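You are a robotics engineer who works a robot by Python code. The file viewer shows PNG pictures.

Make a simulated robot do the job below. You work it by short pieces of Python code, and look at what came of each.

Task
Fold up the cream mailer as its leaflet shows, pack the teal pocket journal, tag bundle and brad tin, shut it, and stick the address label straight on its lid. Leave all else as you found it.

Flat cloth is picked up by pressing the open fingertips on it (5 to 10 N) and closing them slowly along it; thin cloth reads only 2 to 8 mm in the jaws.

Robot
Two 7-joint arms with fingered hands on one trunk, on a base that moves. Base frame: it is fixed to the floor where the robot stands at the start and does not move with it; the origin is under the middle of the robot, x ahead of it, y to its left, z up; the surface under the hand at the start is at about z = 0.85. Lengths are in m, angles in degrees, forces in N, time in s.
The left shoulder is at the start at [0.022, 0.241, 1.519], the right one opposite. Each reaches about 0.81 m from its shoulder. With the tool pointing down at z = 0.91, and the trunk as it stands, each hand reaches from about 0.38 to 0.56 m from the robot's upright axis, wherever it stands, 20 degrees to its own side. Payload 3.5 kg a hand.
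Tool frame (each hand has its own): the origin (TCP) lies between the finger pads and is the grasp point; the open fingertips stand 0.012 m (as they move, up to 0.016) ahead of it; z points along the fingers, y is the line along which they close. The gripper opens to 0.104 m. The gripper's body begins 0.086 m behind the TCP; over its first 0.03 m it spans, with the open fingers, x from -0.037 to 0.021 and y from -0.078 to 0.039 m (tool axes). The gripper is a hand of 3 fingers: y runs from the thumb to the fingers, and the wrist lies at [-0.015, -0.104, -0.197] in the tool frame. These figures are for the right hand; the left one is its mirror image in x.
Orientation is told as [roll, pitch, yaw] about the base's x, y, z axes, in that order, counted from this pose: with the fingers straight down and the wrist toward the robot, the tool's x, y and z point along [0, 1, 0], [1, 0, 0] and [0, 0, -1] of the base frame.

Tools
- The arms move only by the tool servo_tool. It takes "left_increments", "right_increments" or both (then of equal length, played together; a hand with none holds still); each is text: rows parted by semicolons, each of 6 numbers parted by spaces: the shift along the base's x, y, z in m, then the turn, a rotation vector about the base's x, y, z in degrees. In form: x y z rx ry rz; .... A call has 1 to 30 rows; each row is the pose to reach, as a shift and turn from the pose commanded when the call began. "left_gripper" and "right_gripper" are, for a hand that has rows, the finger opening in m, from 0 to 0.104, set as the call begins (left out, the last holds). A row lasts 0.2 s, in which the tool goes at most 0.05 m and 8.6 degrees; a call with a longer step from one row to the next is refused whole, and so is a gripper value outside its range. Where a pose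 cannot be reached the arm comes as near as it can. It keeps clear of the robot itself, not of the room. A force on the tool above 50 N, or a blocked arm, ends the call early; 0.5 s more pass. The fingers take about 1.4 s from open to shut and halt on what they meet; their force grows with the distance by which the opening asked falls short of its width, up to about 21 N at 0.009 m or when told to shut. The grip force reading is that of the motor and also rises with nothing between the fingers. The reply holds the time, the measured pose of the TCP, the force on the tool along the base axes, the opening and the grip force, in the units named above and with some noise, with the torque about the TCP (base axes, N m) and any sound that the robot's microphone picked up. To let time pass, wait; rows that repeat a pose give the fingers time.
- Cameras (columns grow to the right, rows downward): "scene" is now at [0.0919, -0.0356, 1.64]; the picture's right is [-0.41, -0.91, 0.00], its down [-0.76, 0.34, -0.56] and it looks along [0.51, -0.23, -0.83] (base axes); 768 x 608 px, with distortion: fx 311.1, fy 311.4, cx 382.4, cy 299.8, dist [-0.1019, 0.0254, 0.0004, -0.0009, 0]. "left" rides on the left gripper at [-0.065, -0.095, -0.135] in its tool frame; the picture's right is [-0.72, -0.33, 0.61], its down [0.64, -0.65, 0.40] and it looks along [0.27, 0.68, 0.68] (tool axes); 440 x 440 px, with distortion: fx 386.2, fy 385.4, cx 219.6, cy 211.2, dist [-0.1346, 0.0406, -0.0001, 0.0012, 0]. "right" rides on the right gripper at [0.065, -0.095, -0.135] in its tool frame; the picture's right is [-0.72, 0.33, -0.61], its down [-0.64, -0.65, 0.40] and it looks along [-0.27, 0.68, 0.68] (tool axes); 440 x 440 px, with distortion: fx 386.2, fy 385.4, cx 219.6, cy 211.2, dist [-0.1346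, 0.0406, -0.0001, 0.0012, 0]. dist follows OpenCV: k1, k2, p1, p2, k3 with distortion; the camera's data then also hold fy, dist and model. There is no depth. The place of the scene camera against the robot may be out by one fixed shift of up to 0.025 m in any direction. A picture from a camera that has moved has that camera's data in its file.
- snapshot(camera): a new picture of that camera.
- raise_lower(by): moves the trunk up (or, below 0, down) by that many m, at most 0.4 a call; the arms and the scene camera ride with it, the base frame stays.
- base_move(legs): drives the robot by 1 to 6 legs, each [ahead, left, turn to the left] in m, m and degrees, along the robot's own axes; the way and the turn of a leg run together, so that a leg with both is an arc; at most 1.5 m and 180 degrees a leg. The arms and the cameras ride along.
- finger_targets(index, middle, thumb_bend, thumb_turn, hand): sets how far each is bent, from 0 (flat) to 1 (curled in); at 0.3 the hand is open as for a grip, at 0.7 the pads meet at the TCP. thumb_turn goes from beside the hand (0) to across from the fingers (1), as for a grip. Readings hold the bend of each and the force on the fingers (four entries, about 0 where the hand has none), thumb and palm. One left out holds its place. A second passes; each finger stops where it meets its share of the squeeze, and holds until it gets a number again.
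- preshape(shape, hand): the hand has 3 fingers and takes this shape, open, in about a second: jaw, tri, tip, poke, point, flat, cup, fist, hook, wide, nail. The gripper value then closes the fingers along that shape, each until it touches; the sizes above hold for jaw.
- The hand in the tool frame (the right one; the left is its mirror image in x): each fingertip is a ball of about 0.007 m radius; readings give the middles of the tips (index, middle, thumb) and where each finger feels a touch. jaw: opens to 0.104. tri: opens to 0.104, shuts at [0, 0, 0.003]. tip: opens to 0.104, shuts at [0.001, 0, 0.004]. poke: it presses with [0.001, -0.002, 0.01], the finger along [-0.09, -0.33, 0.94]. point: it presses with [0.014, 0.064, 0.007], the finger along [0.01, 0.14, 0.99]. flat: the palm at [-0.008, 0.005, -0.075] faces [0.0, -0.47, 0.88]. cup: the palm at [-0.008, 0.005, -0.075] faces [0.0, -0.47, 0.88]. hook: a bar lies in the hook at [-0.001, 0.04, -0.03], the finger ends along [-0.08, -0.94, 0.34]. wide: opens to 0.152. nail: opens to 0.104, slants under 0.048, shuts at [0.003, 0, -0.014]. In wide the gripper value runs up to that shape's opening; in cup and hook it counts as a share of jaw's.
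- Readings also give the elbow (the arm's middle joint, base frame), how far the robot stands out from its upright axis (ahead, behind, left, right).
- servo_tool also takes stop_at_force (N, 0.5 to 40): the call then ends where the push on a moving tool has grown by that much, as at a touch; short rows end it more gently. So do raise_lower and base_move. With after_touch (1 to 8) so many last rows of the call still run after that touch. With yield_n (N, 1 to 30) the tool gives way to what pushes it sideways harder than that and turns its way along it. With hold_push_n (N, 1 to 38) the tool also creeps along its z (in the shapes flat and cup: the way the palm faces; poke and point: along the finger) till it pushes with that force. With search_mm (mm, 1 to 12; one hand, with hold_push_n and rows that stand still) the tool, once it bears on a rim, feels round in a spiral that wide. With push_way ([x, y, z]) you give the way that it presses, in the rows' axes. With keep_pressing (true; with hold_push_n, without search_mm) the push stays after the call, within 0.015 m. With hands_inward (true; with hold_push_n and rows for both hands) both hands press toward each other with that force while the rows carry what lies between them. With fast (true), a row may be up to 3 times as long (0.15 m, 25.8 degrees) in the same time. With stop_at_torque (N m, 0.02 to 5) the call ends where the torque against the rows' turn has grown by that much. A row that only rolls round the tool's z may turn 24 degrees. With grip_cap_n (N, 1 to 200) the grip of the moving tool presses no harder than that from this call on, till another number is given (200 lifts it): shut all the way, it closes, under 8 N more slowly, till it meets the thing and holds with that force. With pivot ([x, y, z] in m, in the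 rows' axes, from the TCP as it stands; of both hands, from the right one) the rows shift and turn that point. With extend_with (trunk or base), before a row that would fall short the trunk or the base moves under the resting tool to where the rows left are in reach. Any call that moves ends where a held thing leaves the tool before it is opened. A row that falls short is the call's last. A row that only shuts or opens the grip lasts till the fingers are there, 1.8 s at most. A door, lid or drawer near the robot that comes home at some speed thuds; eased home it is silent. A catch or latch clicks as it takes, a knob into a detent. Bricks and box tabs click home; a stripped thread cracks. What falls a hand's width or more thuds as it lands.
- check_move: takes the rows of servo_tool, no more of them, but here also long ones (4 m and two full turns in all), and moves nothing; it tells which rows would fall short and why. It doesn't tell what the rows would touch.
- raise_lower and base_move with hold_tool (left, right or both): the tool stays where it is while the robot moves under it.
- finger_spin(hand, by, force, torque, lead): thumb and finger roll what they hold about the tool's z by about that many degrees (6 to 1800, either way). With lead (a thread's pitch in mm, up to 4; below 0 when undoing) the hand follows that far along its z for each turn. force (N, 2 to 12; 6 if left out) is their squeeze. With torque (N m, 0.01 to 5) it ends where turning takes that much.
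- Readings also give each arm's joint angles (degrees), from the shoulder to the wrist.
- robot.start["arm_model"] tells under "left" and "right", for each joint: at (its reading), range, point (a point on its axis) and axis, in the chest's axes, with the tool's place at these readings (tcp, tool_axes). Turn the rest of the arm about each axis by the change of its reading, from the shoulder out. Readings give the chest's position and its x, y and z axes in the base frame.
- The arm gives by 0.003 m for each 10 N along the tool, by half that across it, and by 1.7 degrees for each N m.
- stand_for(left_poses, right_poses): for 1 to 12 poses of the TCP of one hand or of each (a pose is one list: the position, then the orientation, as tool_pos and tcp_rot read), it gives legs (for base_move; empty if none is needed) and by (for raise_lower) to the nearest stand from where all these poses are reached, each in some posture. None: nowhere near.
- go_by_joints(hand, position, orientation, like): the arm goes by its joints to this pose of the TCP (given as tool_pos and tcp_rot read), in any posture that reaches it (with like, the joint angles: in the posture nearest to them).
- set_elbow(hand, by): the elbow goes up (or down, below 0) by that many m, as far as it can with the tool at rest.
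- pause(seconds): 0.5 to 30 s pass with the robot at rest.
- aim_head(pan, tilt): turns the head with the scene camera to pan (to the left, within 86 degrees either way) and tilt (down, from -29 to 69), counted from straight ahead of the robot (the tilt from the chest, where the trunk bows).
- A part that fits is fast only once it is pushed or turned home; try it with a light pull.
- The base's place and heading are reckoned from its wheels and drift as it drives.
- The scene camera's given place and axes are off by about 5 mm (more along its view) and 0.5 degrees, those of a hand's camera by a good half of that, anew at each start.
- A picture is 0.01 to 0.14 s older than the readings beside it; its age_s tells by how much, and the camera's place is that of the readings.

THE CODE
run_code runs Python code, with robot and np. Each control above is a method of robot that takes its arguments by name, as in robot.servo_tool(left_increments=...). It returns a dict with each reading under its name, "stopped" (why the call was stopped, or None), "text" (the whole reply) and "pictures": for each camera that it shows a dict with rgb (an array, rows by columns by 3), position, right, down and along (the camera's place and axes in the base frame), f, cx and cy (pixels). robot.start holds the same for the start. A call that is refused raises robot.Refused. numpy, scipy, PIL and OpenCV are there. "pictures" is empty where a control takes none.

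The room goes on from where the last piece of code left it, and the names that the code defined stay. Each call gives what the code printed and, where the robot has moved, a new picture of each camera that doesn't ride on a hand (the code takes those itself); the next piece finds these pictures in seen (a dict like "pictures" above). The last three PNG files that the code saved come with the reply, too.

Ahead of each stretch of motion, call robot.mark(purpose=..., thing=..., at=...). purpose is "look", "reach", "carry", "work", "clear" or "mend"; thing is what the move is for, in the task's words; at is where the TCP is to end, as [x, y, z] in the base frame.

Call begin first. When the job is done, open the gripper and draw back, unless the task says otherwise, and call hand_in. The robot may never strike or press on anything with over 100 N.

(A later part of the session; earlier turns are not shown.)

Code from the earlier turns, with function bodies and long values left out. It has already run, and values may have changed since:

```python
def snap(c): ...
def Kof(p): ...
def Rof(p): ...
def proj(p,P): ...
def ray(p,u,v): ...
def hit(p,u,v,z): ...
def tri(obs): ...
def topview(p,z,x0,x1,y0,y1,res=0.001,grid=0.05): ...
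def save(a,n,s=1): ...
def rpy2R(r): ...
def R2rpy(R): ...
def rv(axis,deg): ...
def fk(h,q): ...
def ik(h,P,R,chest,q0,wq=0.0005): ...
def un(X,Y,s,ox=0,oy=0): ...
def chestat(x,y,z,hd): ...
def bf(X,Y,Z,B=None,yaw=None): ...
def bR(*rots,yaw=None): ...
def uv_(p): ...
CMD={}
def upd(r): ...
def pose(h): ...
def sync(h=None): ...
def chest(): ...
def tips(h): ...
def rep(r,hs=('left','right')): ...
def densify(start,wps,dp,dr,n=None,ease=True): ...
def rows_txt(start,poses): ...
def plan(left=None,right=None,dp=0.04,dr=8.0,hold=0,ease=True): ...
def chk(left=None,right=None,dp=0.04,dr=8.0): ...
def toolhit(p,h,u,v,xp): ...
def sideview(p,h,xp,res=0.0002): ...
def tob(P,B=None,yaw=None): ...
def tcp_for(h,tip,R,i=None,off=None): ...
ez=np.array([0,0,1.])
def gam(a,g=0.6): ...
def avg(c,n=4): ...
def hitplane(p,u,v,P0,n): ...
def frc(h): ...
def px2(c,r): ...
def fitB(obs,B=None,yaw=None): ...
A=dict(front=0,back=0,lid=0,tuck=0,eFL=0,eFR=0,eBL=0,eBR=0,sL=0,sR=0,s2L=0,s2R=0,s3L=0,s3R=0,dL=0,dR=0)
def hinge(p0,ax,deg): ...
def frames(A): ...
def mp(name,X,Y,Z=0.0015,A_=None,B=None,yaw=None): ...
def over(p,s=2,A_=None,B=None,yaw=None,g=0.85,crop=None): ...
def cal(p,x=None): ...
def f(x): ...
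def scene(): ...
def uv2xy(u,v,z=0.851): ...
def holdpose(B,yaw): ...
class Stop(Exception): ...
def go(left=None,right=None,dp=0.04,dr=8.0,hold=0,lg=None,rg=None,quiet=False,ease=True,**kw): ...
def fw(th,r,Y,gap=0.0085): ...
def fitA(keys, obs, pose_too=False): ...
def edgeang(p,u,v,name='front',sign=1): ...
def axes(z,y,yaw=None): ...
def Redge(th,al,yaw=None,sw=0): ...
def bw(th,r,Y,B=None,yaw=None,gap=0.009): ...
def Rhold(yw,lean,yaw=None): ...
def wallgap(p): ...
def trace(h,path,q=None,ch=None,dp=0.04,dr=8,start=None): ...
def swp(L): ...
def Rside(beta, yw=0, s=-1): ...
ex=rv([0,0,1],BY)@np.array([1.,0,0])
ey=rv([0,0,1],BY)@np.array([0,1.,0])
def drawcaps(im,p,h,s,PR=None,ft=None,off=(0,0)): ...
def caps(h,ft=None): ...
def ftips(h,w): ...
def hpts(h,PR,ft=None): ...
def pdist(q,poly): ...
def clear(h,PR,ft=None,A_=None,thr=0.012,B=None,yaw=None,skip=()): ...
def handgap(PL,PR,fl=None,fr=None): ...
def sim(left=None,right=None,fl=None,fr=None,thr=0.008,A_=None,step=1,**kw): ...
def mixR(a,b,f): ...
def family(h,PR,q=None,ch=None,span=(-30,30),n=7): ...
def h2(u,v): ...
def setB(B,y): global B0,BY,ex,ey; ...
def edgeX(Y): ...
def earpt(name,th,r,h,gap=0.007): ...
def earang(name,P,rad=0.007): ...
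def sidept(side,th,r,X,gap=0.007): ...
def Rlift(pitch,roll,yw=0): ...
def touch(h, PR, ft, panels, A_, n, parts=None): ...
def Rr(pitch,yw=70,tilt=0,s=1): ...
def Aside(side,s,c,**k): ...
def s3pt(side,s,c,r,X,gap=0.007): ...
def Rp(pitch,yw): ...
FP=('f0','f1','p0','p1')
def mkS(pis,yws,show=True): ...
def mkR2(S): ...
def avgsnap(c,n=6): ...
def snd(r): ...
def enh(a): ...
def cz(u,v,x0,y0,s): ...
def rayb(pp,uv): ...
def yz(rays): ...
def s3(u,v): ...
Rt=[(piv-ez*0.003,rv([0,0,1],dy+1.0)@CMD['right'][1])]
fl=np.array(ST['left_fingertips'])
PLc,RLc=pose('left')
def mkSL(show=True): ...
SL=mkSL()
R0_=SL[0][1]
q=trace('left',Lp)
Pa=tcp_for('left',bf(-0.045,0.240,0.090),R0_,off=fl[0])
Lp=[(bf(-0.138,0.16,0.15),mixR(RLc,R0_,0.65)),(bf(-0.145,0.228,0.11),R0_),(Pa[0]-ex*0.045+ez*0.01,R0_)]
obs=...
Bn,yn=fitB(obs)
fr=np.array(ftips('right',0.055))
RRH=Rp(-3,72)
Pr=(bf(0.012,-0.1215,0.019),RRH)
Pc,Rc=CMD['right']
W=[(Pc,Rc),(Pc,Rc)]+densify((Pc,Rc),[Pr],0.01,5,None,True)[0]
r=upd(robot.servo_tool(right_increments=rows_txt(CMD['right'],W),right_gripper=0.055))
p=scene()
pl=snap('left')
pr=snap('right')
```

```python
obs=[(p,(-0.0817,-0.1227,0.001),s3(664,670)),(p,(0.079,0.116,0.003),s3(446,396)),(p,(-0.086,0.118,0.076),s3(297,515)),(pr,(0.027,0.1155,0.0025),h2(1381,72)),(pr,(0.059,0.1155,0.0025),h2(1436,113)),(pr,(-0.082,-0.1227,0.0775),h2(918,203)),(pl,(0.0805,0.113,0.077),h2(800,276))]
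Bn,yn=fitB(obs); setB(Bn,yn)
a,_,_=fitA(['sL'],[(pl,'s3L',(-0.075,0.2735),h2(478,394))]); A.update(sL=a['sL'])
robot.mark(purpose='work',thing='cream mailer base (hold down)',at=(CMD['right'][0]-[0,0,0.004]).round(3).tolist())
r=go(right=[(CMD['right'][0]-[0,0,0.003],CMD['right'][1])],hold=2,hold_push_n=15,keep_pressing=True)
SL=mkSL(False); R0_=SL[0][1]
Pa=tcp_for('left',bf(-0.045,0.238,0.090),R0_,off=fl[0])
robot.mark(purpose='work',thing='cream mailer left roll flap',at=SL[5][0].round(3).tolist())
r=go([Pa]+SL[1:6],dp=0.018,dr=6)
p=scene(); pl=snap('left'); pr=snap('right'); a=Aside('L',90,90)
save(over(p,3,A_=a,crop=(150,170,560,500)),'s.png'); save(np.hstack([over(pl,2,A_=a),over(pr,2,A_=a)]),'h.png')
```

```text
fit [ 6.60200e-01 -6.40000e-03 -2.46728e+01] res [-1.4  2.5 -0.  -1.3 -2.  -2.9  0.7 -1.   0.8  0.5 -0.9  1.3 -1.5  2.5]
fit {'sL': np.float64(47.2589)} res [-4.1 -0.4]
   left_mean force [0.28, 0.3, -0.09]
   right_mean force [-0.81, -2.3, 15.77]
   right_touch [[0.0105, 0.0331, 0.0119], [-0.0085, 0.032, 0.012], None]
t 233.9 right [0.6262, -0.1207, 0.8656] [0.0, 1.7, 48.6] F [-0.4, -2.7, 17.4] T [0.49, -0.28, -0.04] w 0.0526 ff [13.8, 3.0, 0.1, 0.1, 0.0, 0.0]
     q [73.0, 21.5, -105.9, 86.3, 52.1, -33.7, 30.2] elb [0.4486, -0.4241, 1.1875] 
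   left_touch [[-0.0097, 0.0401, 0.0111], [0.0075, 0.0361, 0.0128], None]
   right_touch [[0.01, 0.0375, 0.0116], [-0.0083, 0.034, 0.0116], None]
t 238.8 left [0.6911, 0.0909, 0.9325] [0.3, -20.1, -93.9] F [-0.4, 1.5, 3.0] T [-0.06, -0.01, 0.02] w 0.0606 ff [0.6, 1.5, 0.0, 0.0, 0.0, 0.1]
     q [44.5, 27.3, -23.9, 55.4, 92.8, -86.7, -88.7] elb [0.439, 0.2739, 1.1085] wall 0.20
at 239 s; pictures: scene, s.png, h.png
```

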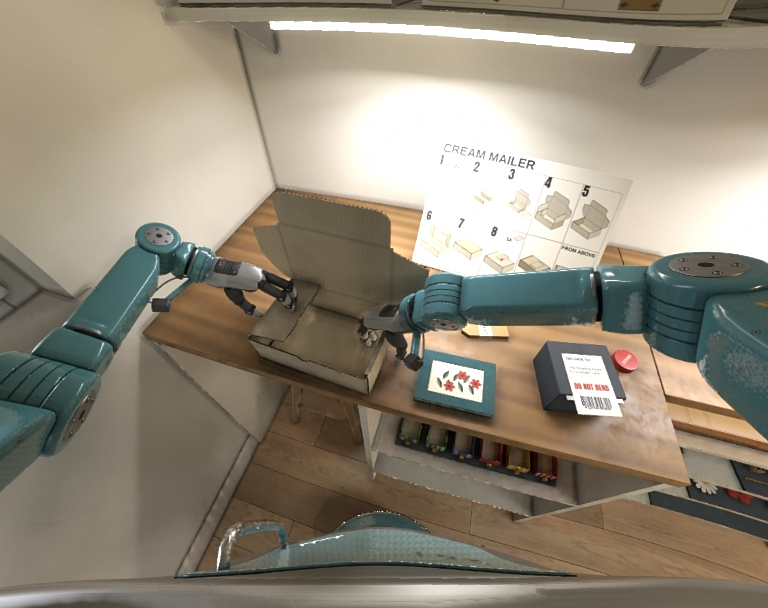

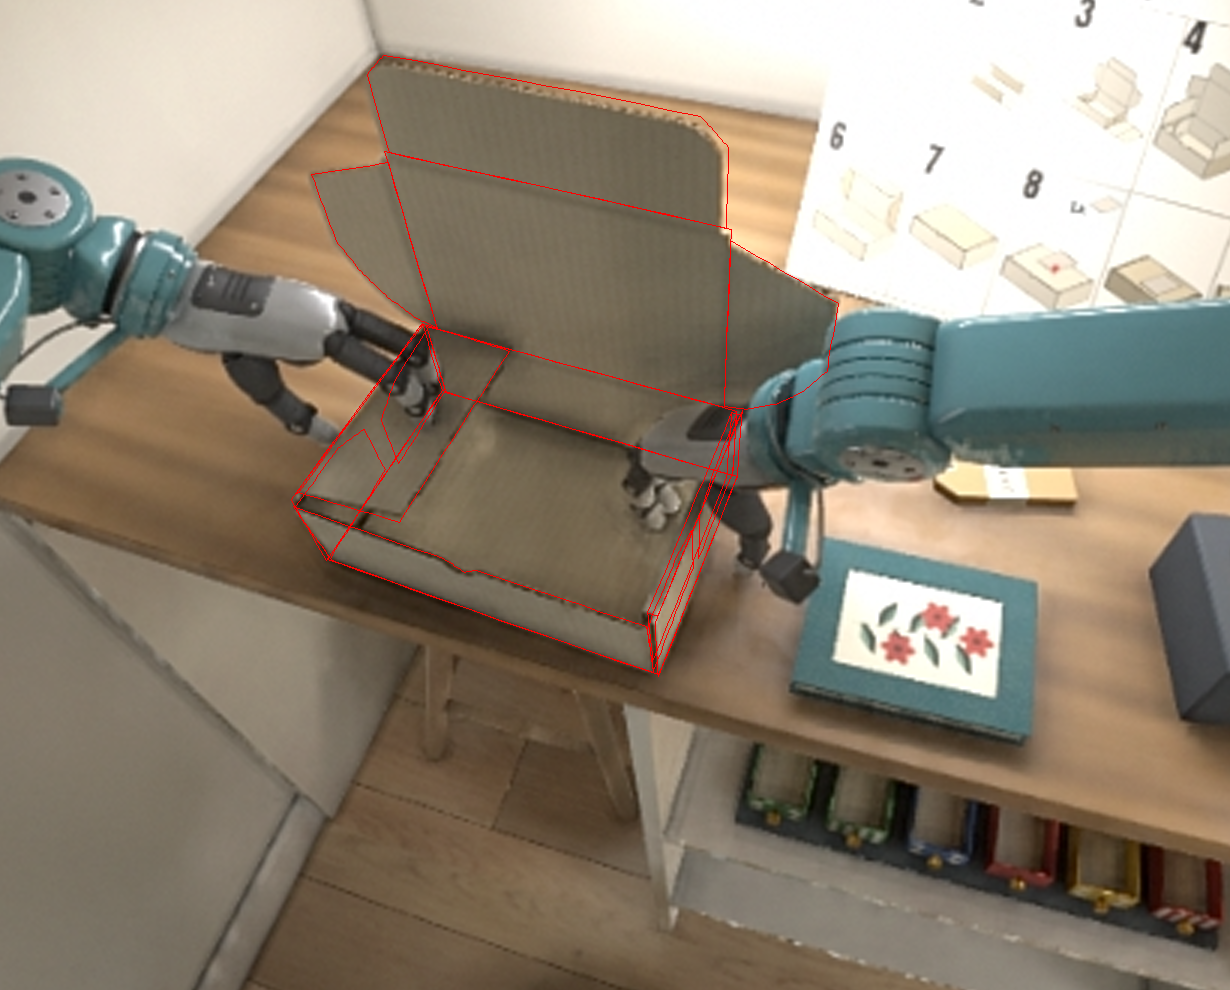

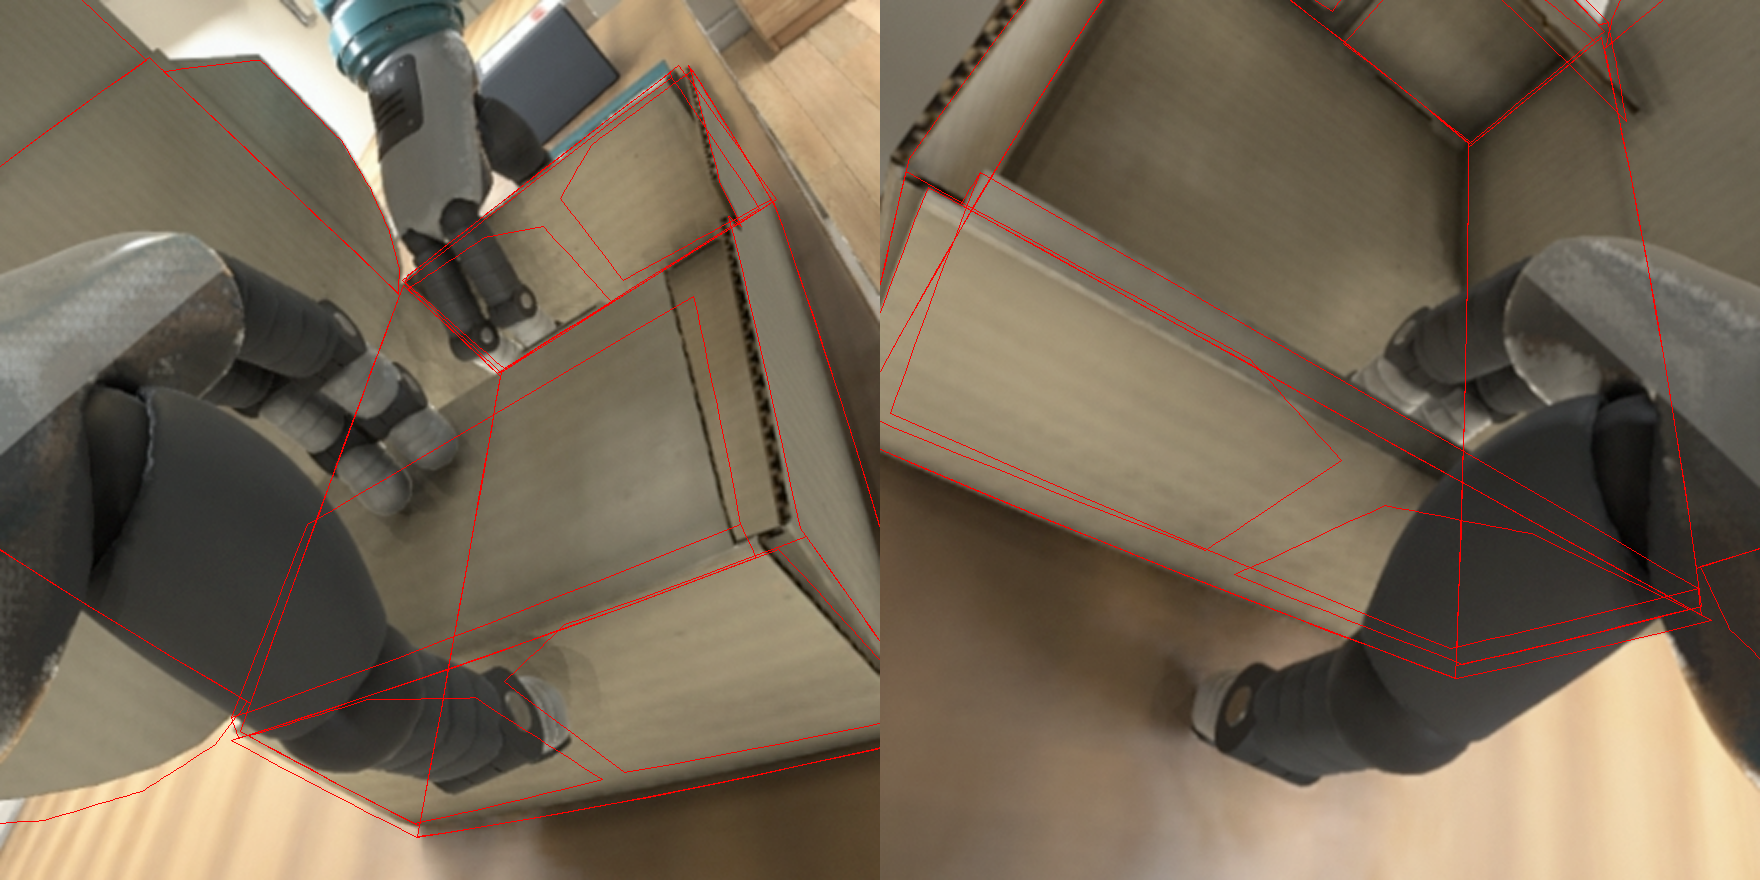

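```python
r=go(SL[6:],dp=0.012,dr=4,quiet=True); print(r['left_finger forces'],[tob(x).round(3) for x in tips('left')])
Rk=Rp(13,-77)
K=[(bf(0.003,0.108,0.038),mixR(CMD['left'][1],Rk,0.5)),(bf(0.004,0.118,0.032),Rk)]
r=go(K,dp=0.006,dr=4,hold=7,lg=0.0,grip_cap_n=12,ease=False); snd(r)
print(r['left_bend'],r['left_grasp_force'],[tob(x).round(3) for x in tips('left')])
p=scene(); pl=snap('left'); pr=snap('right'); a=Aside('L',90,180)
save(over(p,3,A_=a,crop=(150,170,560,500)),'s.png'); save(np.hstack([over(pl,2,A_=a),over(pr,2,A_=a)]),'h.png')
```

```text
[0.0, 2.2, 0.0, 0.1, 0.0, 0.0] [array([0.   , 0.062, 0.051]), array([0.018, 0.064, 0.052]), array([-0.014,  0.134,  0.034])]
!! left off by 0.0055
   left_touch [[-0.0043, 0.0341, 0.0071], [0.012, 0.0373, 0.0068], None]
   right_touch [[0.0098, 0.0374, 0.0126], [-0.0085, 0.0339, 0.0118], None]
t 241.5 left [0.7104, 0.0964, 0.8869] [0.0, -13.4, -101.3] F [-2.4, -0.9, 1.8] T [-0.09, 0.02, -0.07] w 0.0531 ff [1.3, 1.4, 0.0, 0.1, 0.1, 0.0]
     q [65.0, 14.0, -32.2, 8.2, 85.1, -88.3, -116.7] elb [0.5042, 0.1992, 1.1768] wall 0.28
[]
[0.46, 0.43, 0.5, 1.0] 0.0 [array([0.006, 0.075, 0.041]), array([0.023, 0.076, 0.042]), array([-0.002,  0.138,  0.027])]
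at 242 s; pictures: scene, s.png, h.png
```

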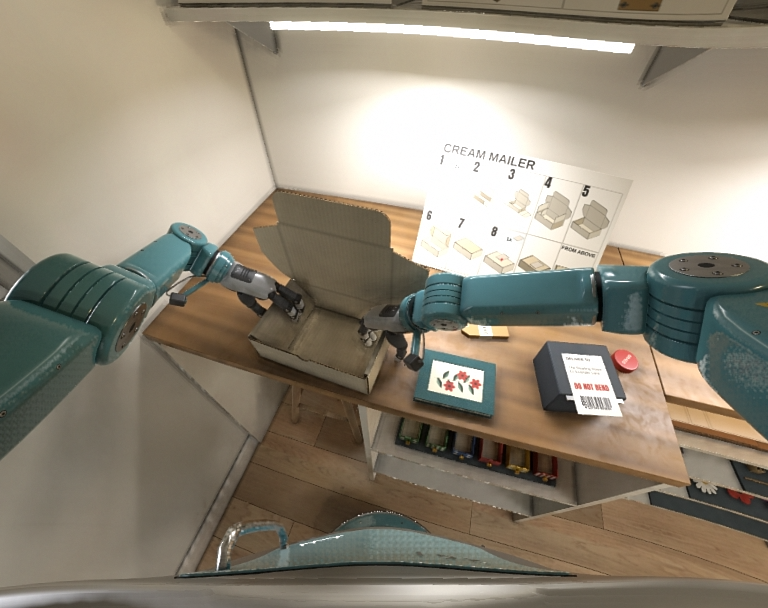

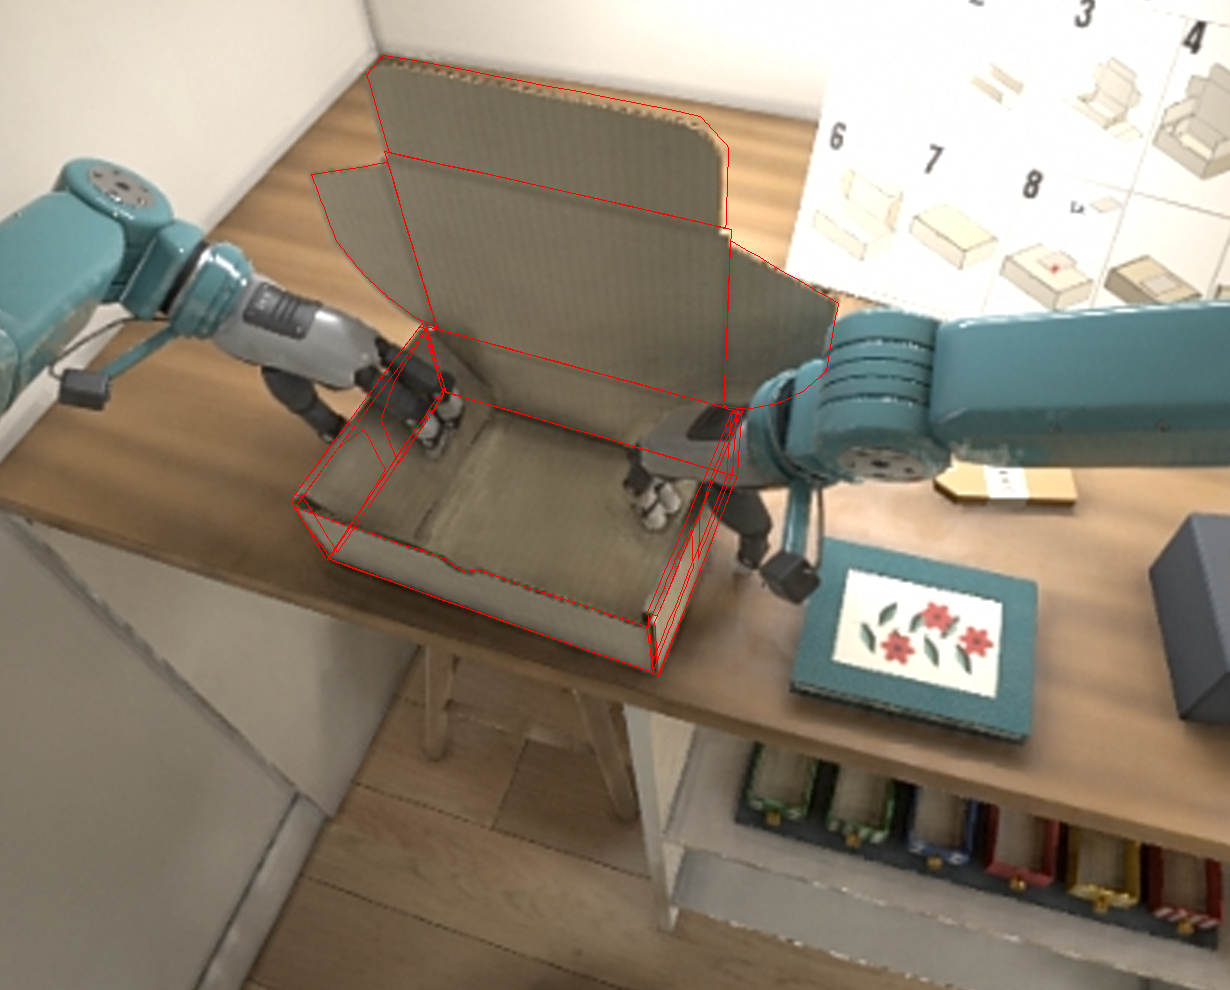

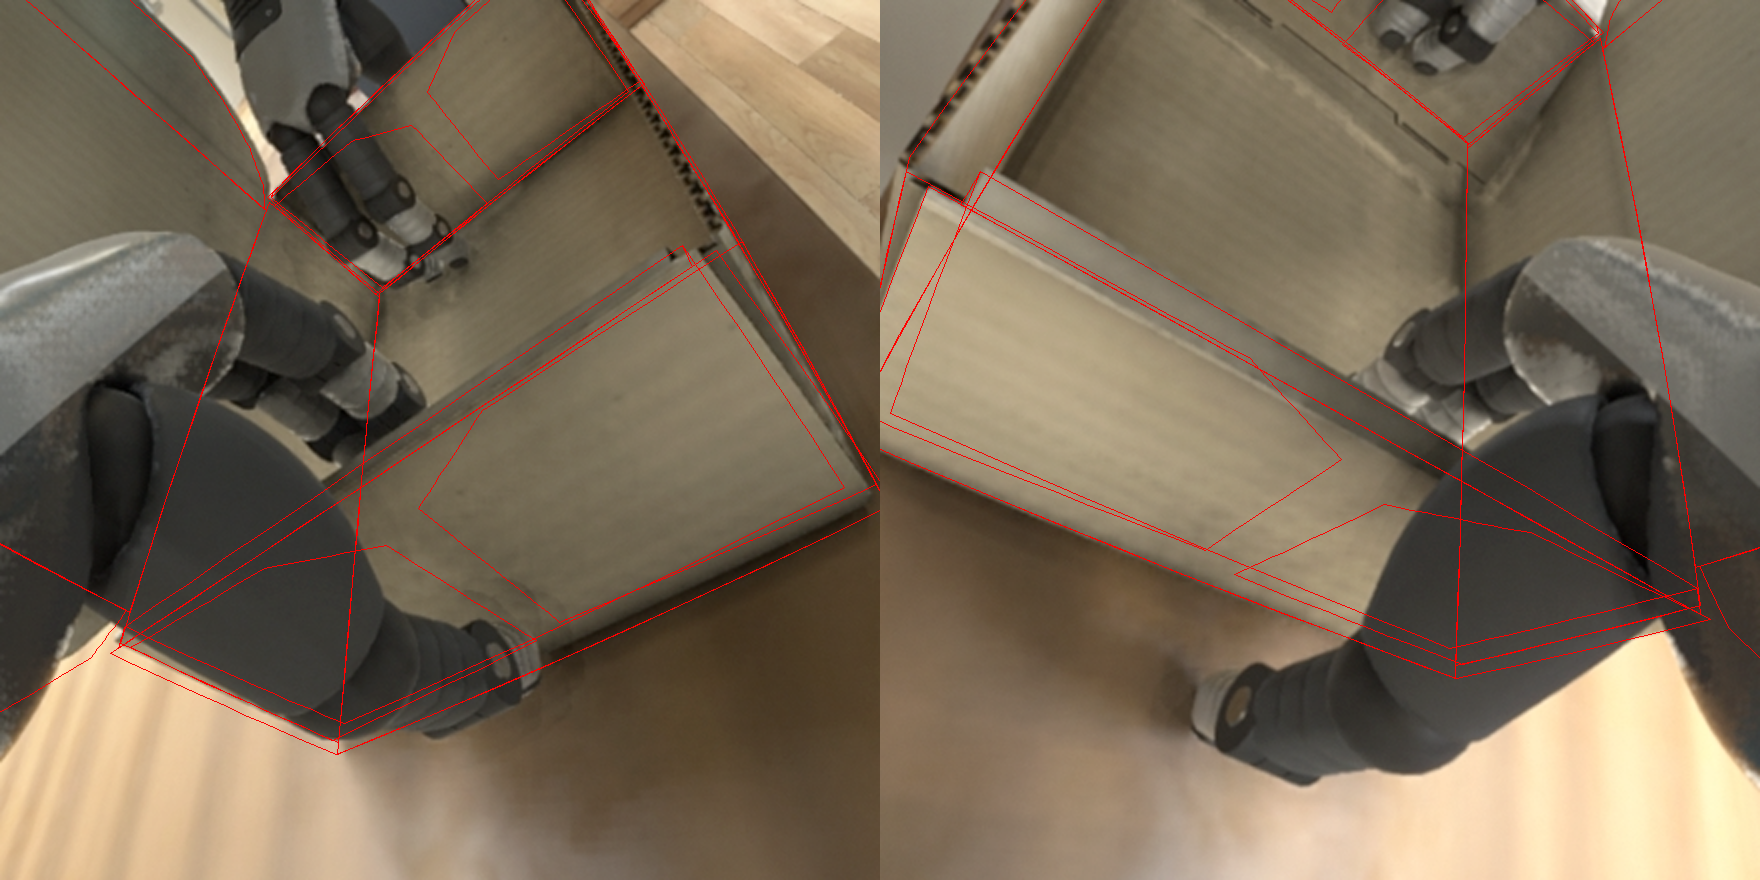

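```python
sync('left'); Rk=Rp(13,-68)
K=[(bf(-0.002,0.117,0.031),Rk)]
trace('left',K); chk(K)
r=go(K,dp=0.005,dr=3,hold=6,lg=0.0,grip_cap_n=12,ease=False); snd(r)
print(r['left_bend'],r['left_grasp_force'],[tob(x).round(3) for x in tips('left')])
p=scene(); pl=snap('left'); pr=snap('right'); a=Aside('L',90,180)
save(over(p,3,A_=a,crop=(150,170,560,500)),'s.png'); save(np.hstack([over(pl,2,A_=a),over(pr,2,A_=a)]),'h.png')
```

```text
0 [  66.   14.  -32.    3.   88.  -85. -115.] err 0.008 2 elb [0.51 0.2  1.18] wr [0.74 0.25 1.04] wall 0.283 0.150
every row is in reach
left fingertips at the last pose, as now bent (base frame): [[0.7, 0.062, 0.885], [0.717, 0.058, 0.886], [0.707, 0.117, 0.874]]
   left_mean force [2.55, 2.83, -0.01]
   left_touch [[-0.0046, 0.0237, 0.0036], [0.0121, 0.0296, 0.0036], [-0.001, -0.0017, 0.0029]]
   right_mean force [-1.15, -0.9, 15.76]
   right_touch [[0.0091, 0.0363, 0.0122], [-0.009, 0.0334, 0.0121], None]
t 244.6 left [0.7075, 0.1031, 0.8822] [0.4, -12.7, -92.7] F [2.3, 3.4, 0.0] T [0.07, -0.03, -0.05] w 0.0289 ff [2.3, 2.6, 0.0, 0.0, 9.4, 0.0]
     q [49.2, 23.8, -29.4, 41.8, 87.4, -82.1, -95.7] elb [0.4571, 0.2552, 1.1167] wall 0.22
[]
[0.54, 0.49, 0.69, 1.0] 11.9 [array([0.002, 0.09 , 0.033]), array([0.02 , 0.091, 0.035]), array([-0.005,  0.125,  0.028])]
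at 245 s; pictures: scene, s.png, h.png
```

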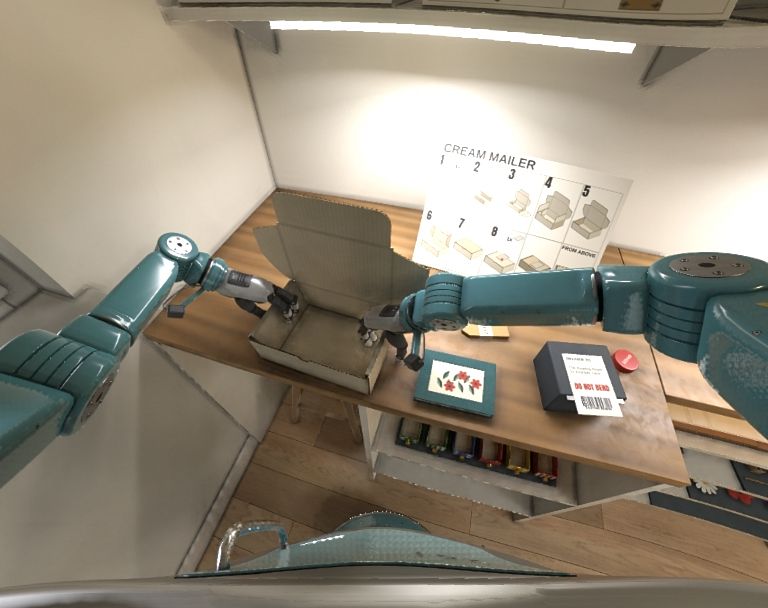

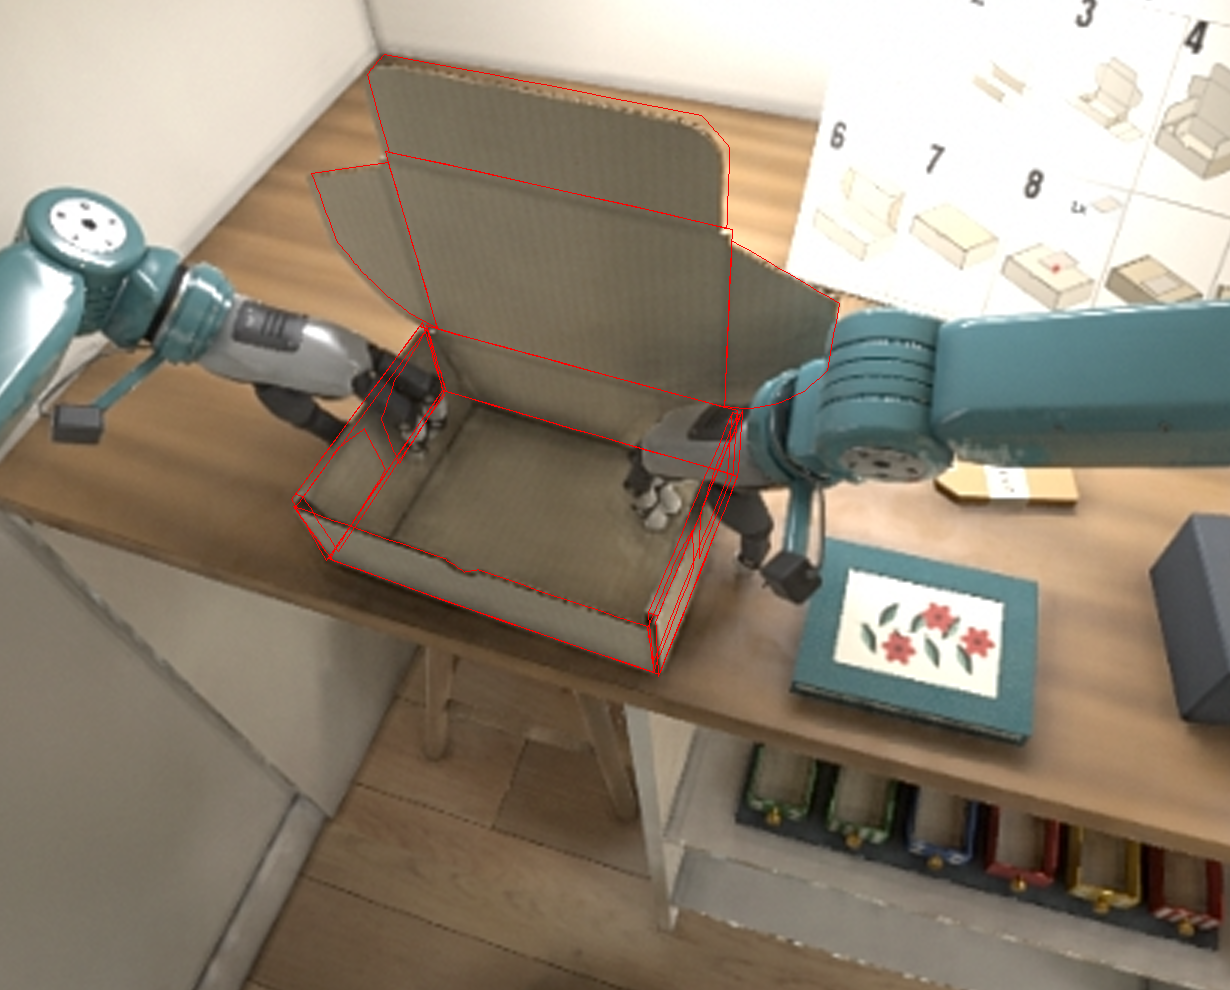

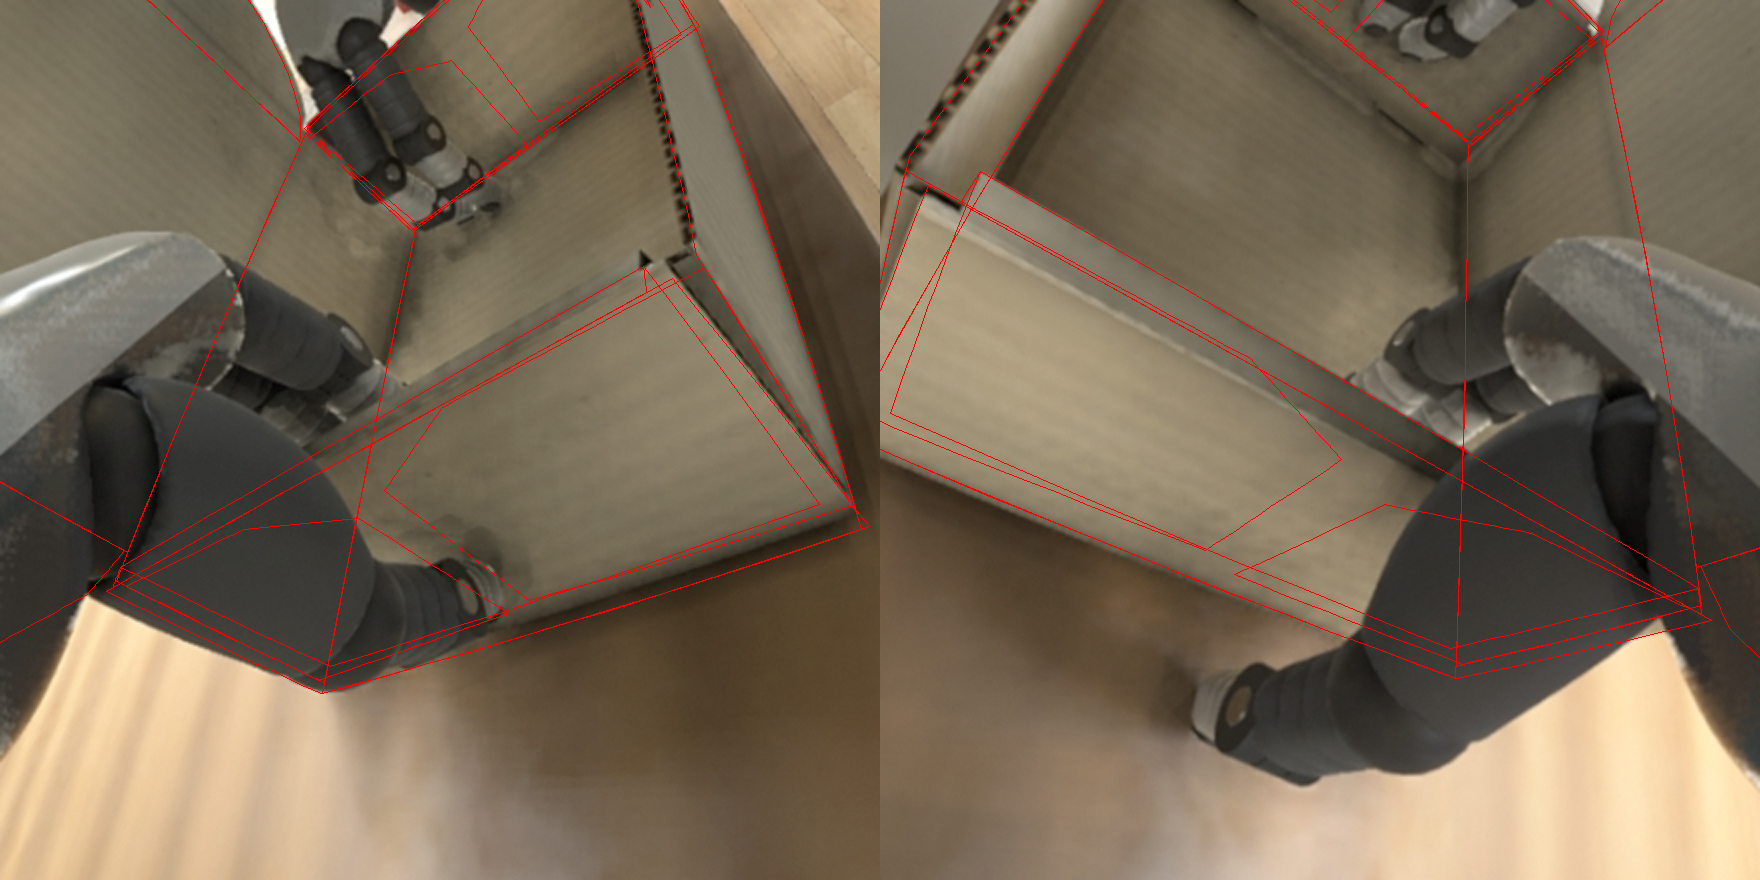

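```python
pl=avgsnap('left',5); pr=avgsnap('right',5); p=avgsnap('scene',5)
save(enh(gam(pr['rgb'][0:110,150:380],0.7)),'a.png',6); save(enh(pl['rgb'][90:200,260:400]),'b.png',8); save(enh(p['rgb'][270:370,230:330]),'s.png',9)
```

```text
at 245 s; pictures: a.png, b.png, s.png
```

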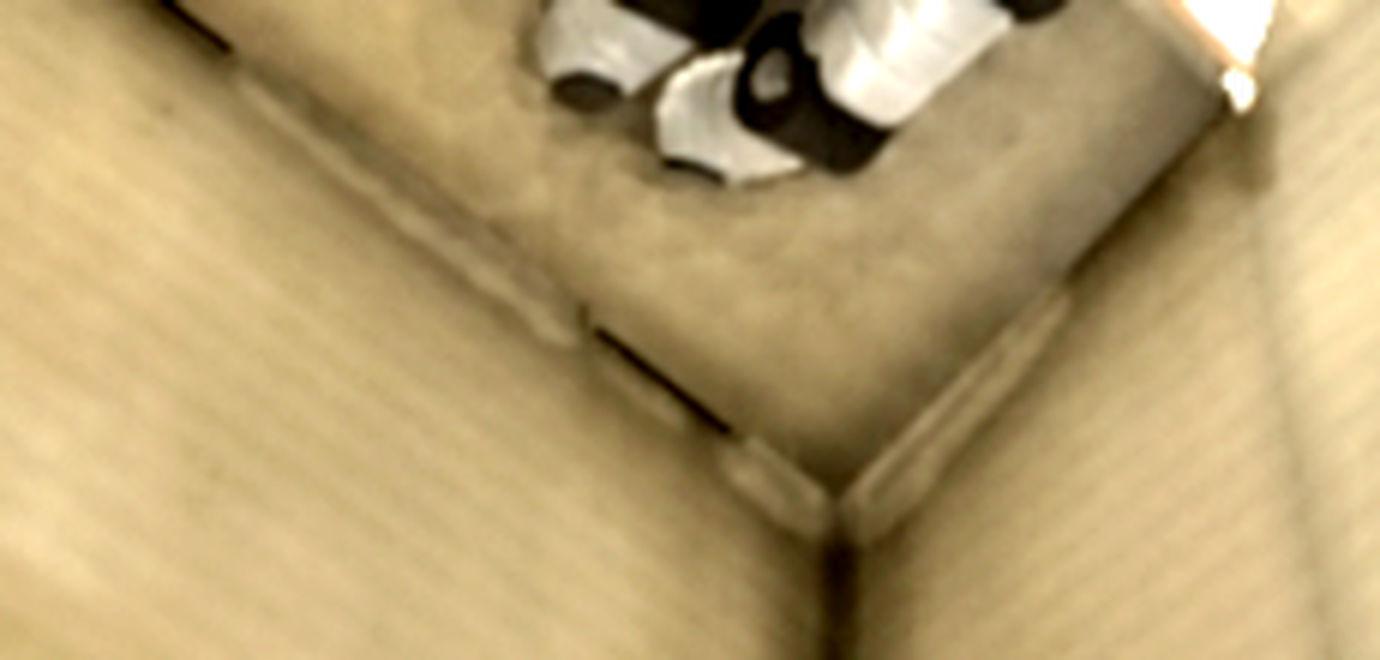

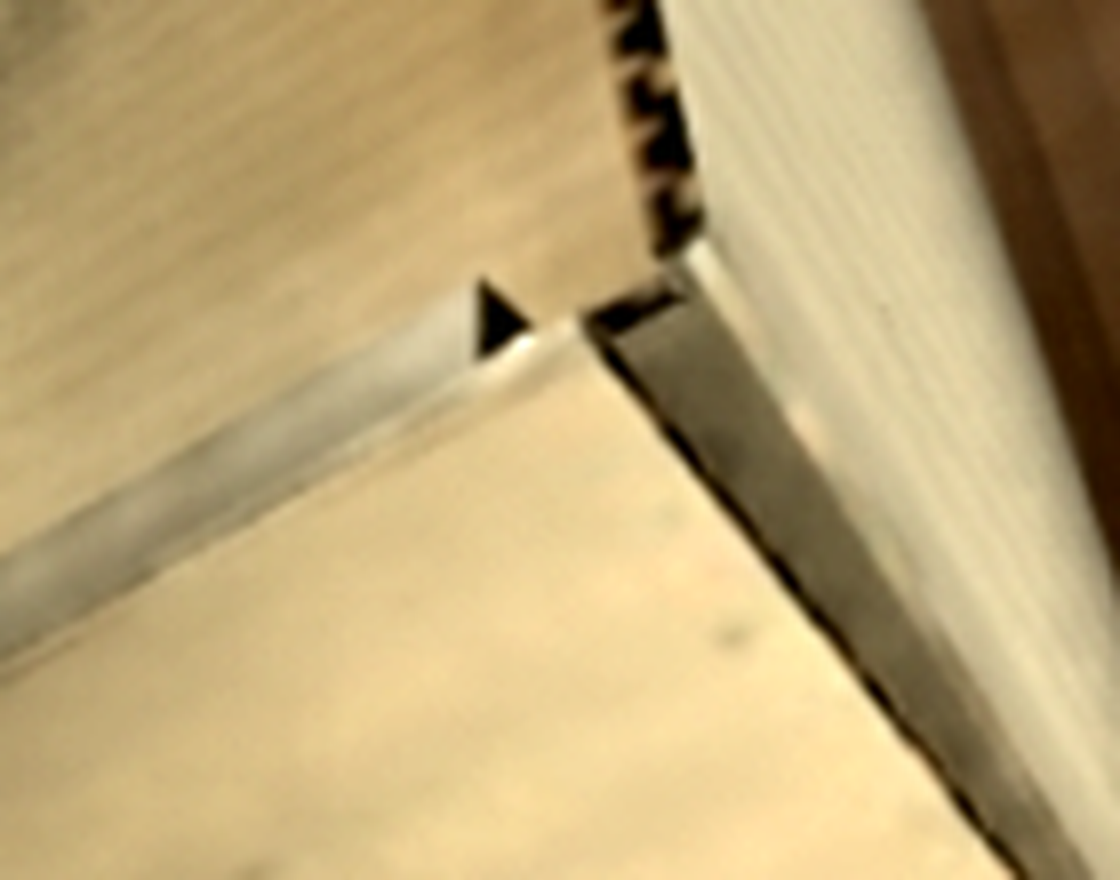

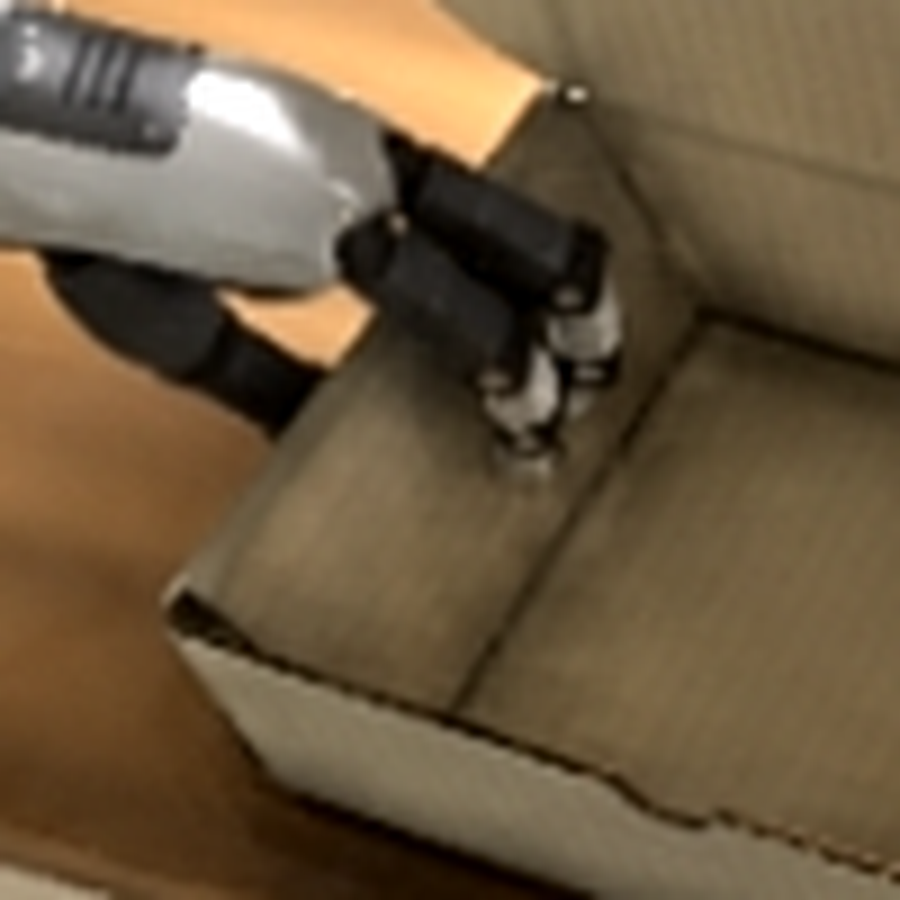

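```python
r=go([(CMD['left'][0]+ey*0.002,CMD['left'][1])],hold=7,lg=0.0,grip_cap_n=200); snd(r)
print(r['left_bend'],r['left_grasp_force'],[tob(x).round(3) for x in tips('left')])
pl=avgsnap('left',3); pr=avgsnap('right',3); p=avgsnap('scene',3)
save(enh(gam(pr['rgb'][0:110,150:380],0.7)),'a.png',6); save(enh(pl['rgb'][90:200,260:400]),'b.png',8); save(enh(p['rgb'][270:370,230:330]),'s.png',9)
```

```text
left_mean force [1.24, 2.85, 0.54]
   left_touch [[-0.0033, 0.0229, 0.0036], [0.0135, 0.0295, 0.0032], [-0.0008, -0.0011, 0.0017]]
   right_mean force [-1.29, -1.24, 15.94]
   right_touch [[0.0111, 0.0371, 0.012], [-0.0093, 0.0337, 0.0124], None]
t 246.5 left [0.707, 0.1039, 0.8821] [0.4, -12.7, -92.9] F [1.1, 3.5, 0.8] T [0.0, 0.0, -0.1] w 0.0282 ff [7.4, 5.6, 0.0, 0.0, 16.7, 0.0]
     q [49.6, 23.7, -29.4, 40.9, 87.4, -82.4, -96.3] elb [0.4595, 0.2524, 1.1159] wall 0.22
[]
[0.55, 0.5, 0.69, 1.0] 20.8 [array([0.001, 0.093, 0.034]), array([0.019, 0.092, 0.036]), array([-0.005,  0.125,  0.029])]
at 247 s; pictures: scene, a.png, b.png, s.png
```

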